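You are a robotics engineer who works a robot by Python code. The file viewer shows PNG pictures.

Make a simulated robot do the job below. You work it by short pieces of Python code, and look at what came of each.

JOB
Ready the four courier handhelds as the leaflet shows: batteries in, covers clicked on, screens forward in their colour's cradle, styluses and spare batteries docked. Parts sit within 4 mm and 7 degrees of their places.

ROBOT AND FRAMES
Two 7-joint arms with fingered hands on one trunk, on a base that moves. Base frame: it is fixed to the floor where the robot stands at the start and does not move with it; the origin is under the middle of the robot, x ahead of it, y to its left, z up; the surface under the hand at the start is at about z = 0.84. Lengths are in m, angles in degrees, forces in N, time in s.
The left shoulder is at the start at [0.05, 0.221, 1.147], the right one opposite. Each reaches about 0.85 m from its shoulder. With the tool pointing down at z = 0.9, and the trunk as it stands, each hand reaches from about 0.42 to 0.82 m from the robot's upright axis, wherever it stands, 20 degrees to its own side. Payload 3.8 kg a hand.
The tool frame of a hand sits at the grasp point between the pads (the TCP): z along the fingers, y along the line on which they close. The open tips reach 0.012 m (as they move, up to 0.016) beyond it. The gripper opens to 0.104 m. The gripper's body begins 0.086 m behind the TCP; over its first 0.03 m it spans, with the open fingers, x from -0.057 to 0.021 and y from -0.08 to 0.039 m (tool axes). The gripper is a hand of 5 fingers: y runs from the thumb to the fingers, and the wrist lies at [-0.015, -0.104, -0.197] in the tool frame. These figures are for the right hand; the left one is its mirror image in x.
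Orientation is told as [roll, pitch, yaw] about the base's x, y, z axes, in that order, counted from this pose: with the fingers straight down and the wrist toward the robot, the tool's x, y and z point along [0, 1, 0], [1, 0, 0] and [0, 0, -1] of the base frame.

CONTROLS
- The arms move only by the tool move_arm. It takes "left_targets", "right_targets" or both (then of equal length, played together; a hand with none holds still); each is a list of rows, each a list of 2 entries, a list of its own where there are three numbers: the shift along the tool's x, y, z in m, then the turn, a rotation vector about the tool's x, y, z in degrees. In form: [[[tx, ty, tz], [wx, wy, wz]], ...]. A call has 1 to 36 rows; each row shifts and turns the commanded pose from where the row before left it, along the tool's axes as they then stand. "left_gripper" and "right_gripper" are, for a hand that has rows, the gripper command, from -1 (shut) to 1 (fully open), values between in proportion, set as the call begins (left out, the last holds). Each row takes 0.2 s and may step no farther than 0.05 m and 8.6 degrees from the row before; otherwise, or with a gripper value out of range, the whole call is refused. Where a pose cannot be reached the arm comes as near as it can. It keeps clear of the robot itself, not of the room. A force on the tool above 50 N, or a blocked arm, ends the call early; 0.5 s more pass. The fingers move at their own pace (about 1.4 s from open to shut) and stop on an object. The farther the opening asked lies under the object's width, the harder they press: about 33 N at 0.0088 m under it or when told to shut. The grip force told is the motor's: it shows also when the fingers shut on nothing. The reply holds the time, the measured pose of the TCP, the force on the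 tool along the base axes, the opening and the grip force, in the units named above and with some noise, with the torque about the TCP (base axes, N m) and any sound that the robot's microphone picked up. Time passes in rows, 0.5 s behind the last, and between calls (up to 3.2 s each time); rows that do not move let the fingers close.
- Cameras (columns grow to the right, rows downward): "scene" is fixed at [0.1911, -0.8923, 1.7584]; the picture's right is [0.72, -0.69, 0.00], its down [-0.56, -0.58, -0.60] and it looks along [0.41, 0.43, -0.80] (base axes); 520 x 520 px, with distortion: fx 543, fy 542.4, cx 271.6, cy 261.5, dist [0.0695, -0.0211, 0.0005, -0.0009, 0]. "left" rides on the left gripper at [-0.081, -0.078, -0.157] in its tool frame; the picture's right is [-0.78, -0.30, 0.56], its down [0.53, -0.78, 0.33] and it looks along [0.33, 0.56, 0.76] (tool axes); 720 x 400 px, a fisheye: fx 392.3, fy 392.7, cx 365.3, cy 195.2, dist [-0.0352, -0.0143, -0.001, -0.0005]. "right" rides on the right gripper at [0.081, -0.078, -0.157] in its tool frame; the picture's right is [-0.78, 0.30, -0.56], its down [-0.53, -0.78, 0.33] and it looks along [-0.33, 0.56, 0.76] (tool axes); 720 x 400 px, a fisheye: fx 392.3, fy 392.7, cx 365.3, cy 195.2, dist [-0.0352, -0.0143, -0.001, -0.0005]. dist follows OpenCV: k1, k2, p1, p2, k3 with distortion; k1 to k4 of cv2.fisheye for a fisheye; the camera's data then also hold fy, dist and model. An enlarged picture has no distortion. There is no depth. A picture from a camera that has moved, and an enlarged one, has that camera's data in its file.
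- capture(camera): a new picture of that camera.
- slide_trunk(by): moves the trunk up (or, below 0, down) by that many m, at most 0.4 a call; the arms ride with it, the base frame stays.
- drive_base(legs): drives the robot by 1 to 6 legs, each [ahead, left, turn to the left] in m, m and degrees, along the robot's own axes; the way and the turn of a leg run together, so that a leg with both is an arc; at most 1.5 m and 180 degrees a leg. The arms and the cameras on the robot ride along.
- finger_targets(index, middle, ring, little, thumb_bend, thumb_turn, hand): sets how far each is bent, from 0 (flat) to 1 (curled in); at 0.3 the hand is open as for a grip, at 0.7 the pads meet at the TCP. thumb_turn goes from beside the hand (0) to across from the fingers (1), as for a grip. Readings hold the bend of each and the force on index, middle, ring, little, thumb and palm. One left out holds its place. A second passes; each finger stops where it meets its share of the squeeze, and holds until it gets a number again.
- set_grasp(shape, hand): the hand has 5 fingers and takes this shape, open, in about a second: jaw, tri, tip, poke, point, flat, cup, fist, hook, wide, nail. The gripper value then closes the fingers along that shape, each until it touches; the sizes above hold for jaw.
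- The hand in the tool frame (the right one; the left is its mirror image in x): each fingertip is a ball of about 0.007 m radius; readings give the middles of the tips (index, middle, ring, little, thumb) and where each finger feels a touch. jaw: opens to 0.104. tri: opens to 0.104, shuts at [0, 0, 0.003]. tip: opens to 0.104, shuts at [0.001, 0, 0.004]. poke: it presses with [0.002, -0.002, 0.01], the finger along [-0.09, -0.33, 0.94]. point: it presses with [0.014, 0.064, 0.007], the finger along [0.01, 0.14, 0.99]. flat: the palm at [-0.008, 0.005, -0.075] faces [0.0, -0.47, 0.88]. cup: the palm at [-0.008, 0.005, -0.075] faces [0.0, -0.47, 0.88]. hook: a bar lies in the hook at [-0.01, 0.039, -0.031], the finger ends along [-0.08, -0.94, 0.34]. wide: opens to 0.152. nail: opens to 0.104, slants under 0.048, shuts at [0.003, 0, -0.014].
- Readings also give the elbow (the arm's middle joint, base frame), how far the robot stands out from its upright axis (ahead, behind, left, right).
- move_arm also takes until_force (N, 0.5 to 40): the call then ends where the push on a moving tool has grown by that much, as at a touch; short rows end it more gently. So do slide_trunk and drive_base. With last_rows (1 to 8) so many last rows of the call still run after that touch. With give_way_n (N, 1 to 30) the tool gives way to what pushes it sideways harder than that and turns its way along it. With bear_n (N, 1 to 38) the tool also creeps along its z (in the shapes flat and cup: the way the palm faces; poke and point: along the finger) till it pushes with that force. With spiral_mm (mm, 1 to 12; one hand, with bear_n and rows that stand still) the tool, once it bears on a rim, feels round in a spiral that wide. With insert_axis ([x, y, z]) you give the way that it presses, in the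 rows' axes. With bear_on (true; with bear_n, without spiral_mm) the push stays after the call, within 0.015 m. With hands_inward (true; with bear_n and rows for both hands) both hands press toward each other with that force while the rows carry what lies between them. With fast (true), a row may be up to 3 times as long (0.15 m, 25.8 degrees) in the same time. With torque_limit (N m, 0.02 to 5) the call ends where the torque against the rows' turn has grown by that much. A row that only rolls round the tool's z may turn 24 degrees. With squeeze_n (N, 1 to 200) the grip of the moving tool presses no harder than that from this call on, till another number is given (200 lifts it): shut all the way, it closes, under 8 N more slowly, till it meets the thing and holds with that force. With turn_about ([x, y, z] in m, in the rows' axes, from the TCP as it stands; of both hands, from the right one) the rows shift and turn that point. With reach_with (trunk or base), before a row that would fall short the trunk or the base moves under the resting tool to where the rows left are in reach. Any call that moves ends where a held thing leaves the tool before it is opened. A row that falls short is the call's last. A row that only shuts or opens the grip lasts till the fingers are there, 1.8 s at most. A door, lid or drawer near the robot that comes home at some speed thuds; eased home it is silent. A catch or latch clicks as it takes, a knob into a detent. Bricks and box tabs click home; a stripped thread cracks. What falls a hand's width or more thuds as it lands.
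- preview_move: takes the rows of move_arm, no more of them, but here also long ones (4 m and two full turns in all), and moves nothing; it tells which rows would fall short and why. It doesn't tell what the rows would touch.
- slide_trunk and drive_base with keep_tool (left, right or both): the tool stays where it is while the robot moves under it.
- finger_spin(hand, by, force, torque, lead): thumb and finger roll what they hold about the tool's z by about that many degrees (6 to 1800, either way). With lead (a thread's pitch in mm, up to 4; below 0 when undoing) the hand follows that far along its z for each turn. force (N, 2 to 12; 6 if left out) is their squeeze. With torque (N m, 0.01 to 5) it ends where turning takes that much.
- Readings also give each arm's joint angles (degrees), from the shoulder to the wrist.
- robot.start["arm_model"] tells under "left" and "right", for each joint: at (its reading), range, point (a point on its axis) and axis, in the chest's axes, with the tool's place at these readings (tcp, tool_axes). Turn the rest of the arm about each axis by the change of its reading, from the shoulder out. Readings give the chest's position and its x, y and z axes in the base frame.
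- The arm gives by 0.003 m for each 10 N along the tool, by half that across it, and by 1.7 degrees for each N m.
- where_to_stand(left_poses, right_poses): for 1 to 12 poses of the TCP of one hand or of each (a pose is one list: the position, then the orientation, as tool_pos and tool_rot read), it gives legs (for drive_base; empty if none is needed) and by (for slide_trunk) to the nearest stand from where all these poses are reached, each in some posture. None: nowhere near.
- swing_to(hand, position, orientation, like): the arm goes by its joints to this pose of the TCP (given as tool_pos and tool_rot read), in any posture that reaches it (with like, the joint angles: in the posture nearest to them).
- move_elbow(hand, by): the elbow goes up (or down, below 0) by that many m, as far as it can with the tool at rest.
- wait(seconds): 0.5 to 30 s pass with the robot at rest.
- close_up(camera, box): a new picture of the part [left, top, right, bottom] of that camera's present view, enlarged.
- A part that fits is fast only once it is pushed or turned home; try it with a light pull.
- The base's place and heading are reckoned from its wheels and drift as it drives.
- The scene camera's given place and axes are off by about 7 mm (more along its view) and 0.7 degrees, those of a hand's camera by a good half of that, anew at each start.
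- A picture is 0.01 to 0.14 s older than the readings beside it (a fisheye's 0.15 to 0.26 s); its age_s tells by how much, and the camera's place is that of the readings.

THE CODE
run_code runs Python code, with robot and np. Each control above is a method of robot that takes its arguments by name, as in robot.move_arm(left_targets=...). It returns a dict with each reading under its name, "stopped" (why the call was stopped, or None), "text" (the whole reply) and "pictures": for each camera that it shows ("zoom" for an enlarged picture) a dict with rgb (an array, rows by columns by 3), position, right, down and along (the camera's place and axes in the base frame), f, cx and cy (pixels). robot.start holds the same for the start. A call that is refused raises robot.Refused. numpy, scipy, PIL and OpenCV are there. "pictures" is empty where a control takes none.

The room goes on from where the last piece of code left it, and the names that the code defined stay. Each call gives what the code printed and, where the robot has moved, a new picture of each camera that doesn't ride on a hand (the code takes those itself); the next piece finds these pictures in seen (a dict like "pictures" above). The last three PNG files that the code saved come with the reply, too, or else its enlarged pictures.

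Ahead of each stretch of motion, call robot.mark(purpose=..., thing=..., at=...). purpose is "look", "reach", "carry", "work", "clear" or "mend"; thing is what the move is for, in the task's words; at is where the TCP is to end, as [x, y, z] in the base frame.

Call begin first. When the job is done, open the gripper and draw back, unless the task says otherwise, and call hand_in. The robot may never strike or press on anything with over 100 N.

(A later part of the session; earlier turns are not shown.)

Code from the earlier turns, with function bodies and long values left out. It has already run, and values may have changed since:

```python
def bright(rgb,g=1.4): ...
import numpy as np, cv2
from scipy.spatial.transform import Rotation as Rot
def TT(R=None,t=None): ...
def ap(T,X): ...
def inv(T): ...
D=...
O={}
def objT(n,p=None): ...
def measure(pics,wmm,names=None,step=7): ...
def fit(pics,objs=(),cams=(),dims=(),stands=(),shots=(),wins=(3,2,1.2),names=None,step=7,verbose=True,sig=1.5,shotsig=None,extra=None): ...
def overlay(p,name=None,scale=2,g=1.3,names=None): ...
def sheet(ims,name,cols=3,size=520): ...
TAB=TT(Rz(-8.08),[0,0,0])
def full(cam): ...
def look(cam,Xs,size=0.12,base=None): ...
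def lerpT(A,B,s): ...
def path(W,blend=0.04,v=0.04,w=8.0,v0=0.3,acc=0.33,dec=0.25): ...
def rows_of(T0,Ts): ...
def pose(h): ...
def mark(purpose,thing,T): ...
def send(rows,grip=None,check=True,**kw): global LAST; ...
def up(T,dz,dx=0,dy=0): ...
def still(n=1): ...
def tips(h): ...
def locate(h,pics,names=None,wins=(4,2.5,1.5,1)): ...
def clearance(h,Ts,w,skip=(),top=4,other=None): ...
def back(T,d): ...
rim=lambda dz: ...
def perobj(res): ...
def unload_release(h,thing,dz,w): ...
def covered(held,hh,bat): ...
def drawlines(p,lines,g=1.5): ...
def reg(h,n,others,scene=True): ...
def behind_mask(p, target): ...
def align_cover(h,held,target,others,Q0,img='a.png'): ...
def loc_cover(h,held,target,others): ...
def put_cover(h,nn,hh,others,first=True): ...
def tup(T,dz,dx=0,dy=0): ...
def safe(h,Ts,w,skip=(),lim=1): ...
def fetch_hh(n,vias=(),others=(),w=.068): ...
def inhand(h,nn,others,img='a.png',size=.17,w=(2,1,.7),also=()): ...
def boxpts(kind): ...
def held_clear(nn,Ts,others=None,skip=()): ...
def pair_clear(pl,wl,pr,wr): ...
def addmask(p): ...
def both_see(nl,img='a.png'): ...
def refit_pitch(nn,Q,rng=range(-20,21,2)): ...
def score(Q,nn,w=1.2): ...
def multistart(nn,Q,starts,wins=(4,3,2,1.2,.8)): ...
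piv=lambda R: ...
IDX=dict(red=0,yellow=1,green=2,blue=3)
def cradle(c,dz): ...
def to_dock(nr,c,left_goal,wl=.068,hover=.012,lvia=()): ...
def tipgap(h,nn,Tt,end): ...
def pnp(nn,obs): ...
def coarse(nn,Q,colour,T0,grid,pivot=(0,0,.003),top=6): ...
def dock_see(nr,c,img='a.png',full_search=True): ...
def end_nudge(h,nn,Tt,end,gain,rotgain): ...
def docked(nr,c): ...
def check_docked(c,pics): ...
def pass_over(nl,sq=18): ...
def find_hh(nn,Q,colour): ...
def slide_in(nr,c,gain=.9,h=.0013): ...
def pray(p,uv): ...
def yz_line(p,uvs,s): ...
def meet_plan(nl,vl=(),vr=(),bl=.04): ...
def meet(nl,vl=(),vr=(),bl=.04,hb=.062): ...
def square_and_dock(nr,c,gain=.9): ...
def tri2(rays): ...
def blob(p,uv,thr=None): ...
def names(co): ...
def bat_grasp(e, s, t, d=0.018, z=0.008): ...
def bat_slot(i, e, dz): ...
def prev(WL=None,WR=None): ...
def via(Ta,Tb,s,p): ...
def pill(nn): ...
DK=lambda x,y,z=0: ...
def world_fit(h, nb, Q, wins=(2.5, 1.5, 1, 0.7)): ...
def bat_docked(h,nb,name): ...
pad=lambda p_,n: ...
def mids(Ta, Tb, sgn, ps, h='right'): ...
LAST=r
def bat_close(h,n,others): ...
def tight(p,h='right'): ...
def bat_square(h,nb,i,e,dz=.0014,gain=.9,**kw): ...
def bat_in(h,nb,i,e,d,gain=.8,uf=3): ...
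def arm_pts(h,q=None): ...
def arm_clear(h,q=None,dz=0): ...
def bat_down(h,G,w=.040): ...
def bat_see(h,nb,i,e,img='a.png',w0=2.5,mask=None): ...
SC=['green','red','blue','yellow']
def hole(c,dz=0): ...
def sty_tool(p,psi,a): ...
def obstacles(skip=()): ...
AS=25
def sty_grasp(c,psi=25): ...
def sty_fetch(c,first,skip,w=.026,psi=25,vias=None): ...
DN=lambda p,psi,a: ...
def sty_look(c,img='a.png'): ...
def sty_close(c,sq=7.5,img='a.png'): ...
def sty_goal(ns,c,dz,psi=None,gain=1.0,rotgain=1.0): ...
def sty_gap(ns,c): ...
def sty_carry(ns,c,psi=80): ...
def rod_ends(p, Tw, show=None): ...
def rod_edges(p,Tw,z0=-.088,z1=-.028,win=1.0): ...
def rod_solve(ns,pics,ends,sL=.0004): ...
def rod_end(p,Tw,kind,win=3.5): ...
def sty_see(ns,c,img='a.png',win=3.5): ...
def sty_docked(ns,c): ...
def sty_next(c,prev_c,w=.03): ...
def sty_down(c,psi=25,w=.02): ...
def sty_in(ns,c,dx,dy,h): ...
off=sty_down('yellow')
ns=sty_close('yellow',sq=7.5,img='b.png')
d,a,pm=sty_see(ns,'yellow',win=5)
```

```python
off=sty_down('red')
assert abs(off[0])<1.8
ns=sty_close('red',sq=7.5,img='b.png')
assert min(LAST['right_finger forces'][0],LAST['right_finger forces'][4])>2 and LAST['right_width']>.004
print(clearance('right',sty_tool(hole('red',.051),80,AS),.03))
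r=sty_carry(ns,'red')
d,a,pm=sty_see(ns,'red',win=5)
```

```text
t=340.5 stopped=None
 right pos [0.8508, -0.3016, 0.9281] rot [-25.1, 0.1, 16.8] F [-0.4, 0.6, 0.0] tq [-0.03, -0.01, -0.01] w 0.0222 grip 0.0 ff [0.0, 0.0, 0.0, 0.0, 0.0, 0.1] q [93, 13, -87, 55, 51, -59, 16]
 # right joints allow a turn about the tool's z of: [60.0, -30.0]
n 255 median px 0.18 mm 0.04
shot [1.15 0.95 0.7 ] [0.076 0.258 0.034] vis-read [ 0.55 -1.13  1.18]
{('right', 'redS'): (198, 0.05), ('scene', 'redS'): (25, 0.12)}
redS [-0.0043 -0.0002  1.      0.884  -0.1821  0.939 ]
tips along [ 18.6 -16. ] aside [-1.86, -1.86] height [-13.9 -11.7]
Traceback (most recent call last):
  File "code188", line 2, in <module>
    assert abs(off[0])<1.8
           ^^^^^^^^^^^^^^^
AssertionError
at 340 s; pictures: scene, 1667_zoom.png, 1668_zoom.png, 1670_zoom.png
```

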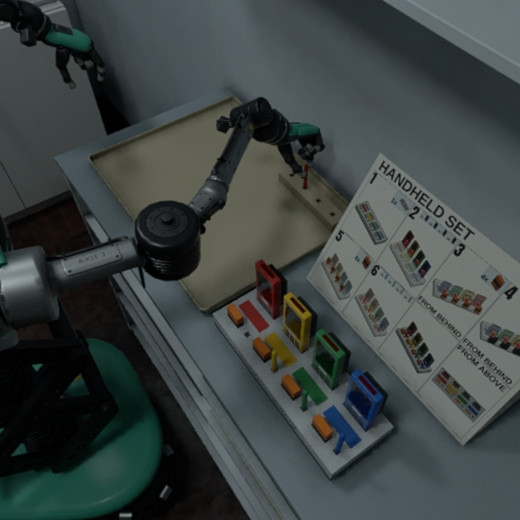

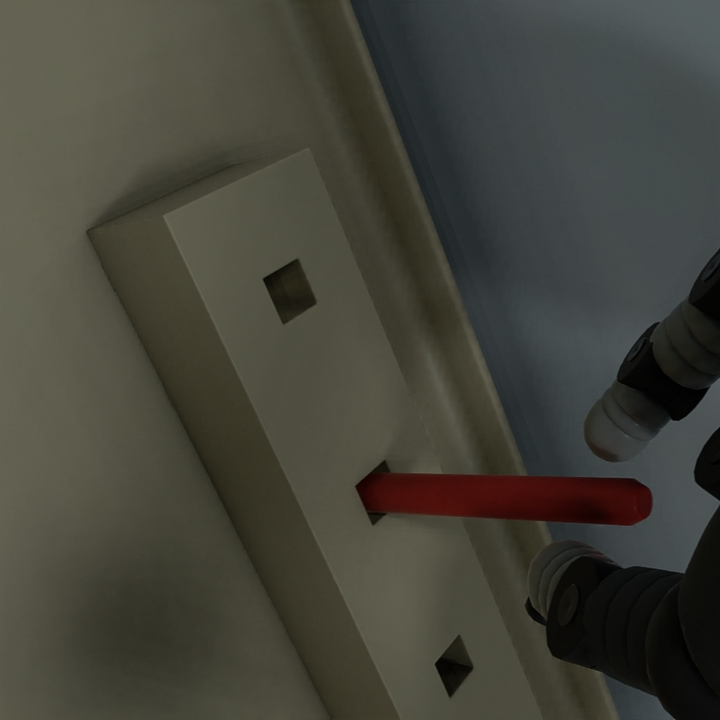

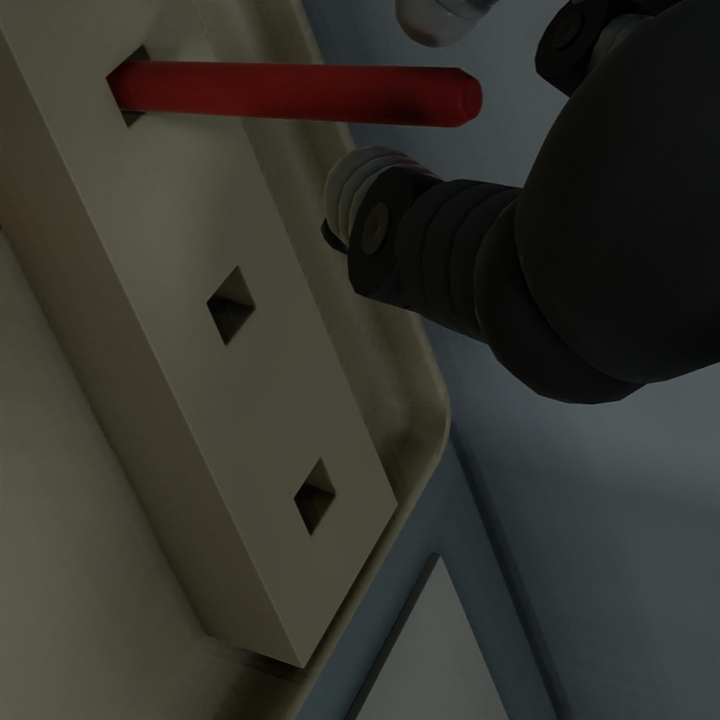

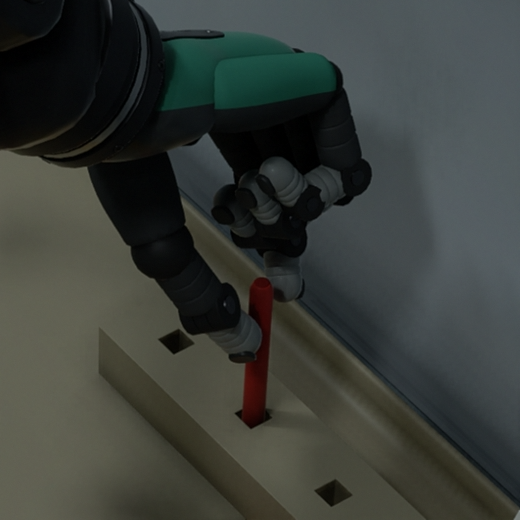

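```python
ns=sty_close('red',sq=7.5,img='b.png')
tp=ap(inv(O[ns]['T']),tips('right')[[0,4]])
assert min(LAST['right_finger forces'][0],LAST['right_finger forces'][4])>2 and LAST['right_width']>.004 and np.linalg.norm(tp.mean(0)[:2])<.002
print(clearance('right',sty_tool(hole('red',.051),80,AS),.03))
r=sty_carry(ns,'red')
d,a,pm=sty_see(ns,'red',win=5)
```

```text
t=342.2 stopped=None
 right pos [0.8507, -0.3017, 0.9285] rot [-25.1, 0.0, 16.8] F [-0.3, -0.4, -0.1] tq [-0.04, 0.01, 0.01] w 0.0076 grip 7.2 ff [6.2, 0.0, 0.0, 0.0, 6.1, 0.0] q [93, 13, -87, 55, 51, -59, 16]
 # left_mean force: [0.11, 0.12, 0.13]
 # right_mean force: [0.08, -0.07, 0.02]
 # right_touch: [[0.0012, 0.0038, 0.0037], -, -, -, [0.0003, -0.005, 0.002]]
 # right joints allow a turn about the tool's z of: [60.0, -30.0]
n 262 median px 0.19 mm 0.04
shot [0.36 1.33 1.15] [0.115 0.14  0.018] vis-read [ 0.29 -1.   -0.07]
{('right', 'redS'): (48, 0.05), ('scene', 'redS'): (23, 0.13)}
rod [-0.0001  0.0083  1.      0.8836 -0.1818  0.939 ]
tips along [ 9.9 -9.9] aside [-1.52, -1.52] height [-14.8 -11.6]
{'s0D': 15.7, 's1D': 16.5, 'redD': 19.2, 'yellowD': 35.9}
21 {'redD': 30.5, 'wall': 31.3, 'yellowD': 43.0, 's0D': 55.1} {'dock': 9.0, 's0D': 16.2, 'rack': 21.0, 's1D': 24.2} [4, 12, 23, 36, 47, 65, 70, 73] [0.0, 0.0, 0.0, 0.0, 0.0, 10.4, 44.3, 79.9]
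t=346.9 stopped=None
 right pos [0.4995, -0.5001, 0.9731] rot [-24.7, -0.2, 72.3] F [0.3, -0.5, -1.0] tq [0.01, -0.02, -0.03] w 0.0076 grip 7.6 ff [5.9, 0.0, 0.1, 0.1, 6.0, 0.1] q [89, 102, -79, 122, 121, -56, -80]
 # left_mean force: [0.25, 0.02, -0.12]
 # right_mean force: [0.16, -0.34, -0.39]
 # right_touch: [[0.001, 0.0041, 0.0025], -, -, -, [0.0006, -0.0049, 0.0019]]
 # right joints allow a turn about the tool's z of: [40.0, -140.0]
n 992 median px 0.34 mm 0.08
shot [-0.31 -0.83 -0.28] [ 0.118 -0.127 -0.015] vis-read [-0.91  1.62  0.87]
(np.float64(1.2), 60, array([-0.03,  0.02]), array([-0.35, -0.37,  0.02]), np.float64(4.502), np.float64(94.7))
(np.float64(1.02), 60, array([-0.04,  0.03]), array([-0.34, -0.31,  0.02]), np.float64(4.491), np.float64(94.69))
foot off mm [ 0.1  -0.28  9.73] lean [1.15 2.11]
pinch under top [-0.0145 -0.0128]
at 347 s; pictures: scene, b.png, a.png
```

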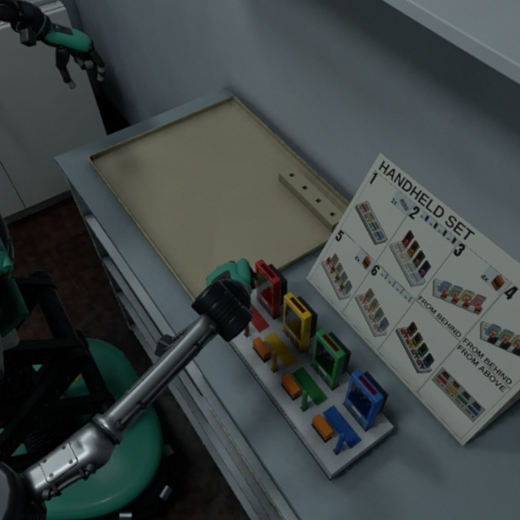

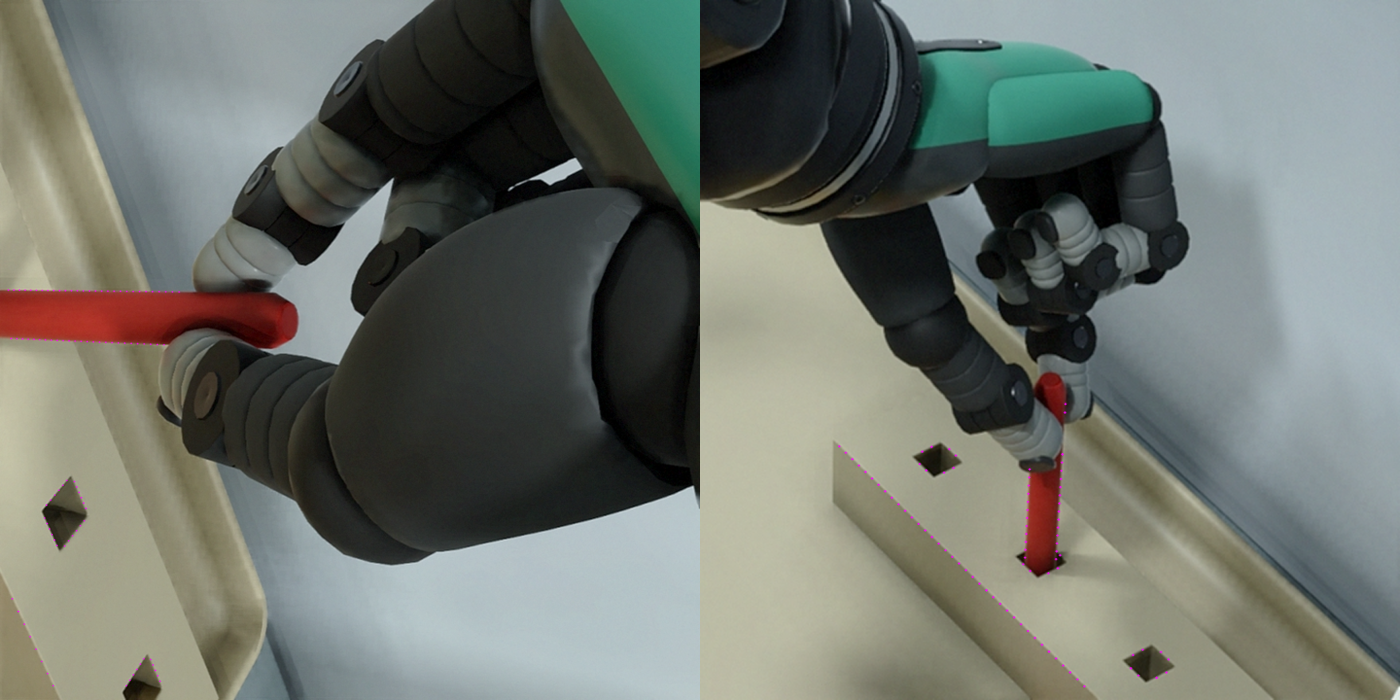

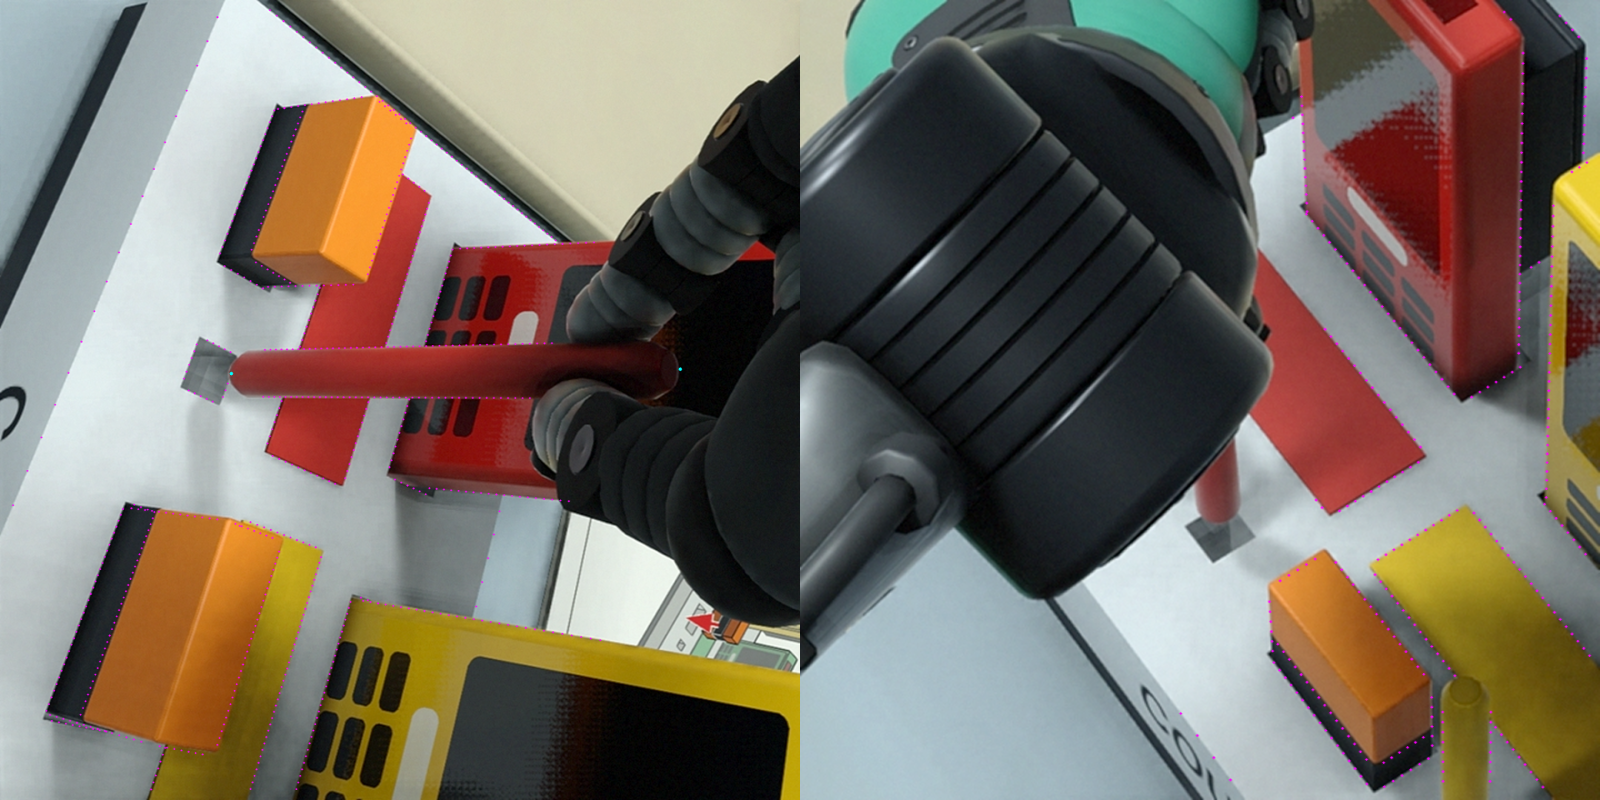

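```python
T0=pose('right'); G=sty_goal(ns,'red',.002,None,1.0,.85); mark('carry','red stylus into the dock',up(G,-.03))
r=send({'right':rows_of(T0,[lerpT(T0,G,.55),G]+[up(G,-d_) for d_ in(.002,.005,.009,.014,.019,.024,.028,.030,.0315)])+still(1)},until_force=2.5)
fl=full('right'); y=(1.5-IDX['red'])*D['dp']+D['ssy']
Pl=look('right',[DK(-.03,y),DK(0,y+.03,.02),DK(0,y-.06,.02)],.14,fl)
for p in Pl: p['skip']=[n for n in p['objs'] if n!='dock' and (not n.endswith('D') or n[0]=='s')]
locate('right',Pl,wins=(5,3,2,1.2,.8)); Tw=pose('right')@O[ns]['T']; pm=look('right',[ap(Tw,[0,0,-.035])],.11,fl)[0]; uv,t=rod_end(pm,Tw,'top',4)
sty_gap(ns,'red'); print('top slid up by mm',round(t,2)); sheet([overlay(pm,g=1.7)],'a.png',1,800)
```

```text
t=349.5 stopped=None
 right pos [0.4955, -0.5029, 0.9361] rot [-25.0, -2.0, 72.4] F [-0.1, 0.5, 1.1] tq [-0.01, -0.01, -0.03] w 0.0077 grip 7.4 ff [6.5, 0.0, 0.0, 0.1, 6.4, 0.0] q [86, 103, -84, 121, 123, -50, -87]
 # right_touch: [[0.0003, 0.0038, 0.0026], -, -, -, [0.0008, -0.0051, 0.0023]]
 # right joints allow a turn about the tool's z of: [40.0, -140.0]
n 801 median px 0.33 mm 0.08
shot [ 1.36 -0.38 -1.29] [ 0.131 -0.22  -0.046] vis-read [ 0.26  1.73 -0.17]
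foot off mm [ -1.41  -0.87 -28.38] lean [0.52 0.43]
top slid up by mm 1.88
at 350 s; pictures: scene, a.png
```

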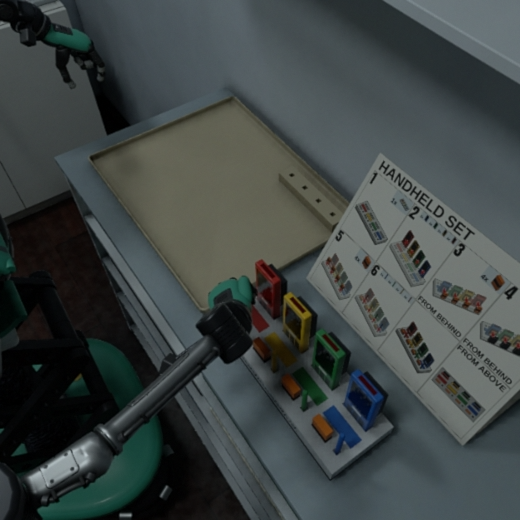

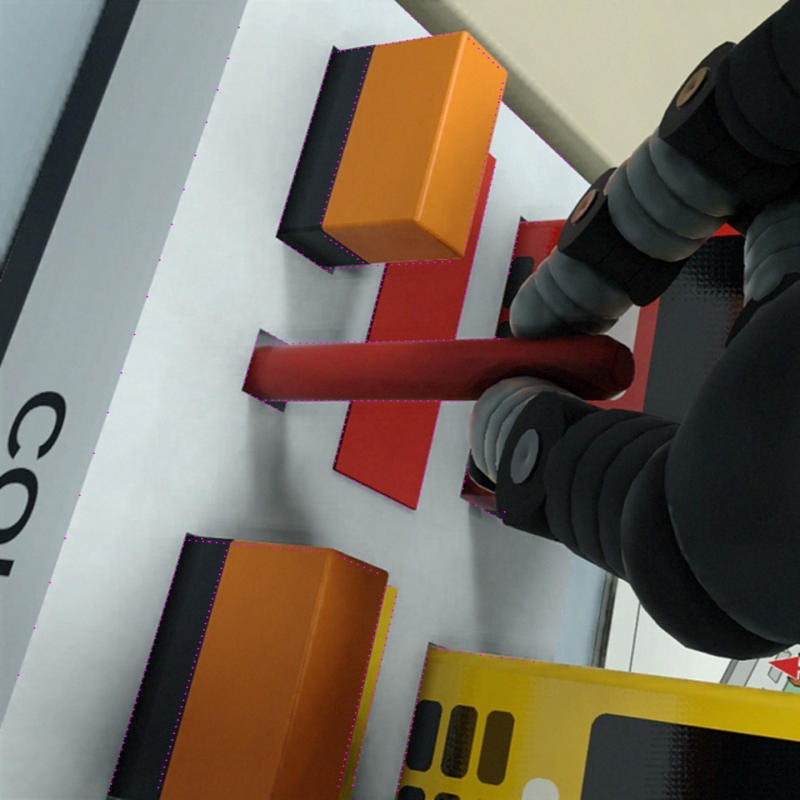

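```python
sty_docked(ns,'red')
TR=pose('right'); RREST=DN([.60,-.20,1.06],55,15)
pr=[TR,up(TR,.006)]+path([up(TR,.006),up(TR,.10),RREST],blend=.045,w=7,v=.035)
c1=clearance('right',pr[:4],.034,['redT']); c2=clearance('right',pr[4:],.034,other=('left',pose('left'),.05)); print(len(pr),c1,c2); assert min(c1.values())>6 and min(c2.values())>10
mark('clear','red stylus',RREST)
r=send({'right':rows_of(TR,pr)+still(2)},{'right':.034})
ims=[bright(look('scene',[DK(0,y_,.04)],.2)[0]['rgb'],1.5) for y_ in(.085,-.085)]
sheet(ims,'a.png',2,900)
```

```text
14 {'s1D': 16.7, 's0D': 18.1, 'redD': 19.2, 'yellowD': 34.4} {'redD': 45.4, 'redT': 50.8, 'yellowD': 54.0, 'yellowT': 72.6}
t=353.9 stopped=None
 right pos [0.5655, -0.282, 1.0603] rot [-15.4, -0.5, 47.0] F [-0.5, -0.4, -0.3] tq [0.01, 0.02, 0.02] w 0.0351 grip 0.1 ff [0.0, 0.0, 0.0, 0.0, 0.1, 0.1] q [101, 60, -73, 128, 83, -70, 7]
 # left_mean force: [-0.14, -0.25, 0.08]
 # right_mean force: [-0.24, -0.07, -0.11]
 # right joints allow a turn about the tool's z of: [180.0, -180.0]
at 354 s; pictures: scene, a.png
```

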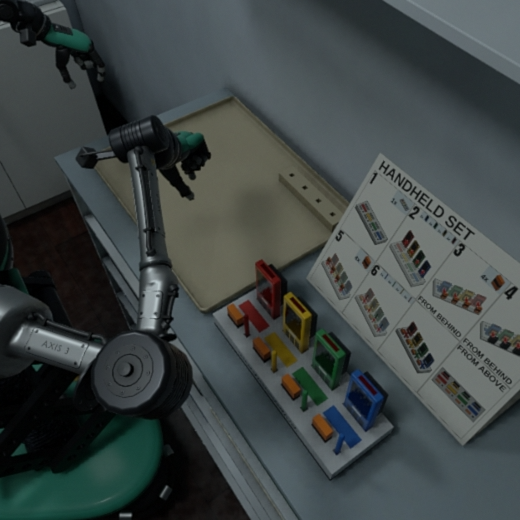

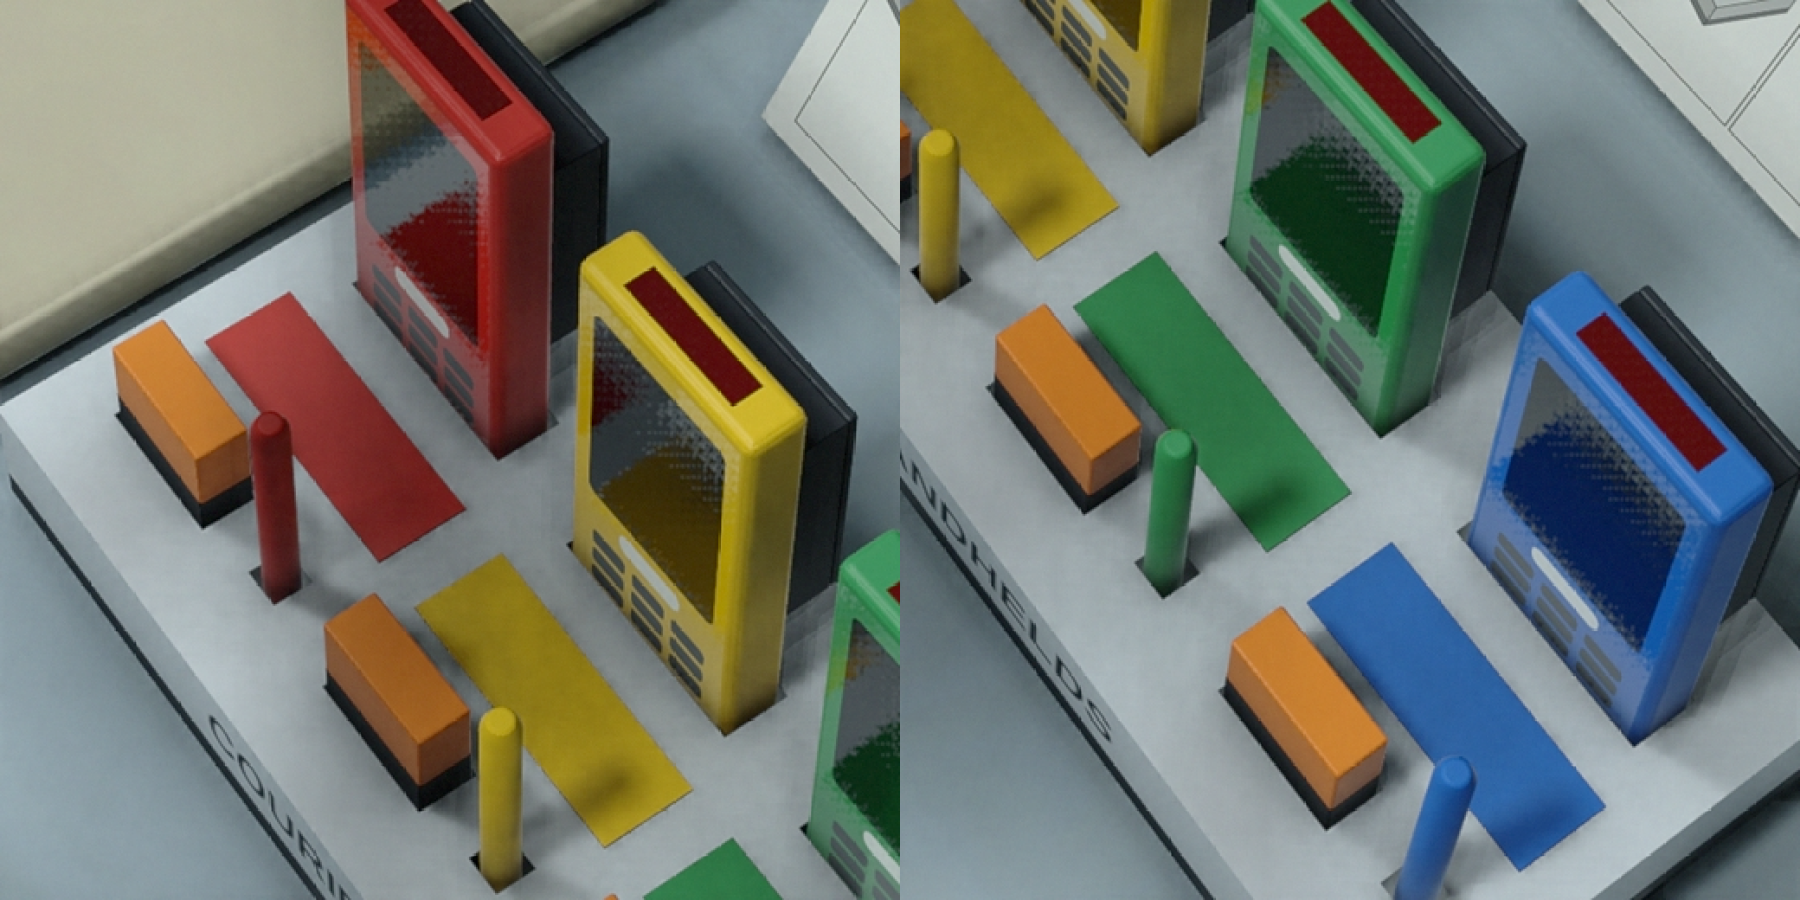

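```python
Di=TAB[:3,:3].T; ims=[]
for c in('red','yellow','green','blue'):
    n=c+'D'; Q=look('scene',[n],.19); T1=O[n]['T'].copy()
    res=measure if False else None
    sc=fit(Q,objs=[],names=[n],wins=(1.5,),verbose=True) if False else None
    Tt=cradle(c,-.028); print(c,'handheld (last two-camera fit): centre off mm',(Di@(ap(T1,[0,0,.008])-ap(Tt,[0,0,.008]))*1000).round(1),'tilt',(Di@Rot.from_matrix(T1[:3,:3]@Tt[:3,:3].T).as_rotvec(degrees=True)).round(1))
    ims.append(overlay(Q[0],g=1.7))
for c in('red','yellow','green','blue'):
    p=look('scene',[hole(c,.03)],.08)[0]; im=p['rgb'].astype(float); Tw=TT(None,hole(c,D['sL']-.028))
    O[c+'T']['T']=Tw.copy(); fit([p],objs=[c+'T'],names=[c+'T'],wins=(4,3,2,1),verbose=False); Tn=objT(c+'T')
    uv,t=rod_end(p,Tn,'top',4); print(c,'stylus: seen lean',round(float(np.degrees(np.arccos(Tn[2,2]))),1),'middle off mm',(Di@(ap(Tn,[0,0,-.047])-ap(Tw,[0,0,-.047]))*1000).round(1),'top vs seated mm (incl. lean along the view)',round(t,1))
    ims.append(overlay(p,g=1.7))
sheet(ims,'a.png',4,480)
```

```text
red handheld (last two-camera fit): centre off mm [-0.2  0.5  0.2] tilt [-0.1 -0.1  0.7]
yellow handheld (last two-camera fit): centre off mm [0.1 0.5 0.2] tilt [-0.1 -0.   1.1]
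green handheld (last two-camera fit): centre off mm [0.  0.  0.4] tilt [-0.3  0.   1.3]
blue handheld (last two-camera fit): centre off mm [ 0.4 -0.7  0.2] tilt [-0.2  0.1  0.9]
red stylus: seen lean 0.3 middle off mm [0.6 0.6 0. ] top vs seated mm (incl. lean along the view) -1.6
yellow stylus: seen lean 0.0 middle off mm [-0.5 -0.1  0. ] top vs seated mm (incl. lean along the view) 1.1
green stylus: seen lean 0.2 middle off mm [-0.  1.  0.] top vs seated mm (incl. lean along the view) -3.0
blue stylus: seen lean 0.8 middle off mm [1.8 0.2 0. ] top vs seated mm (incl. lean along the view) 1.8
at 354 s; pictures: a.png
```

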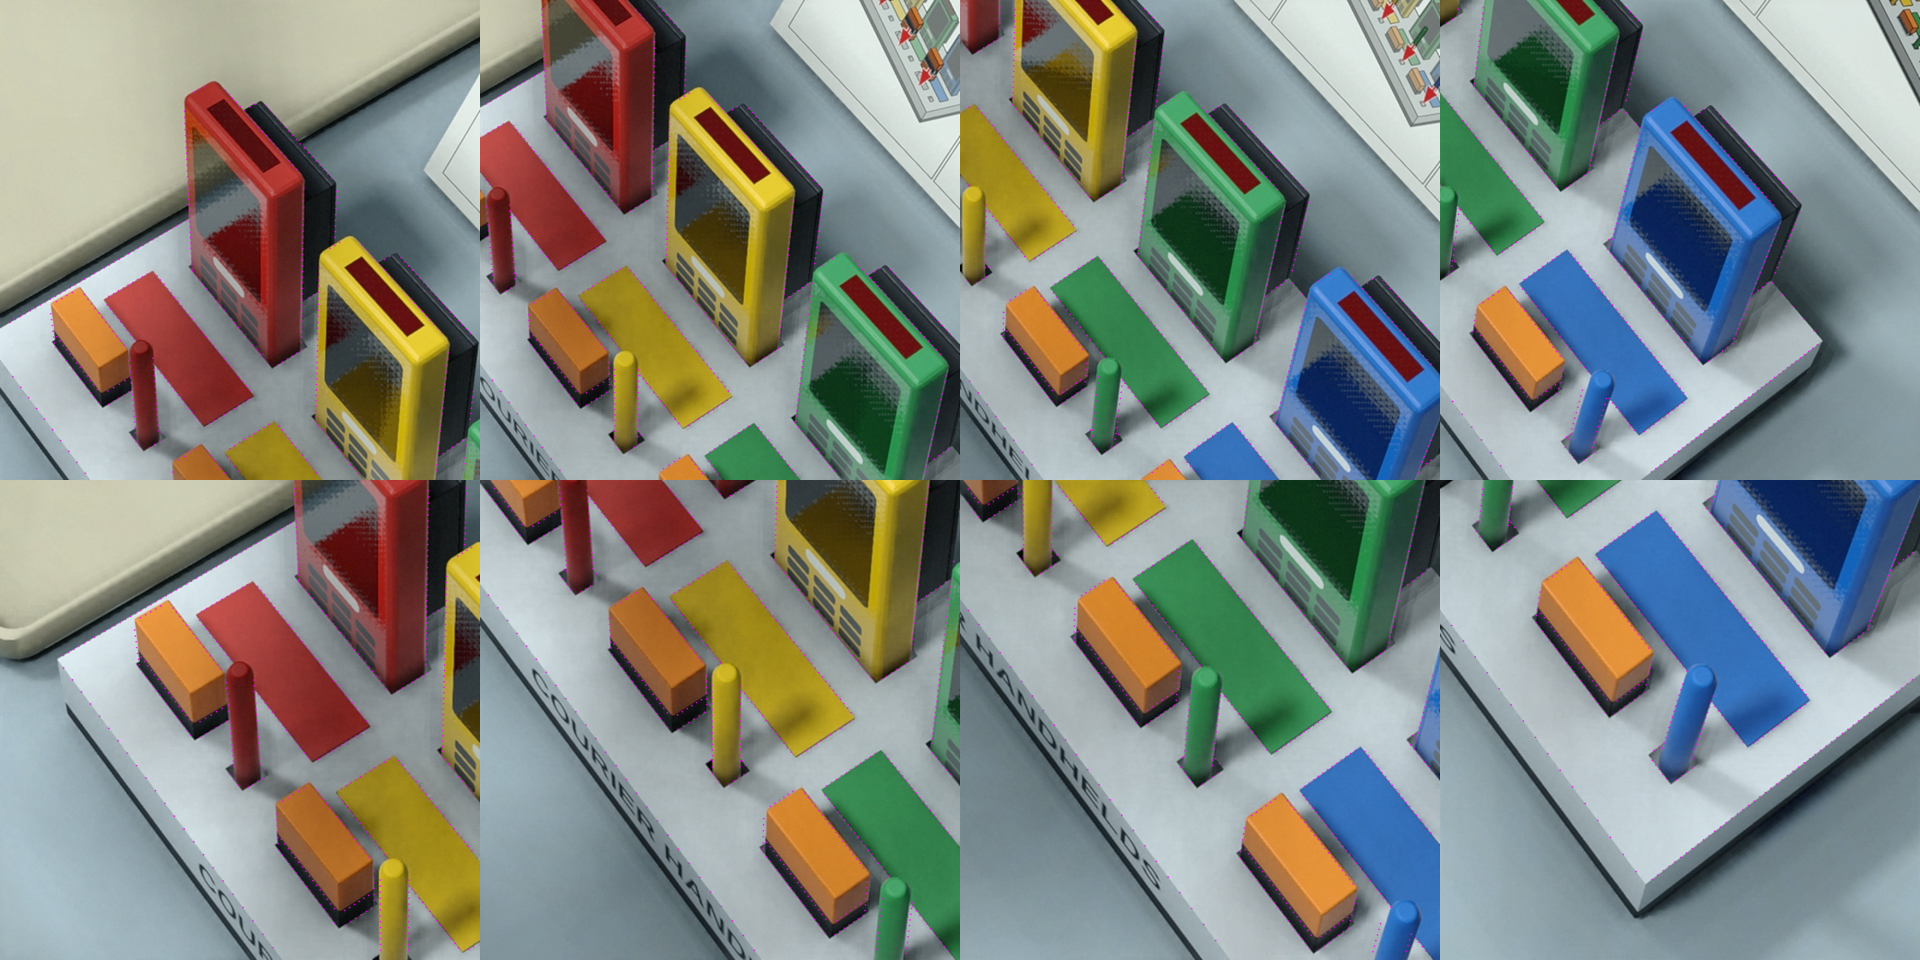

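Request:
hand_in()

```text
Handed in.
```

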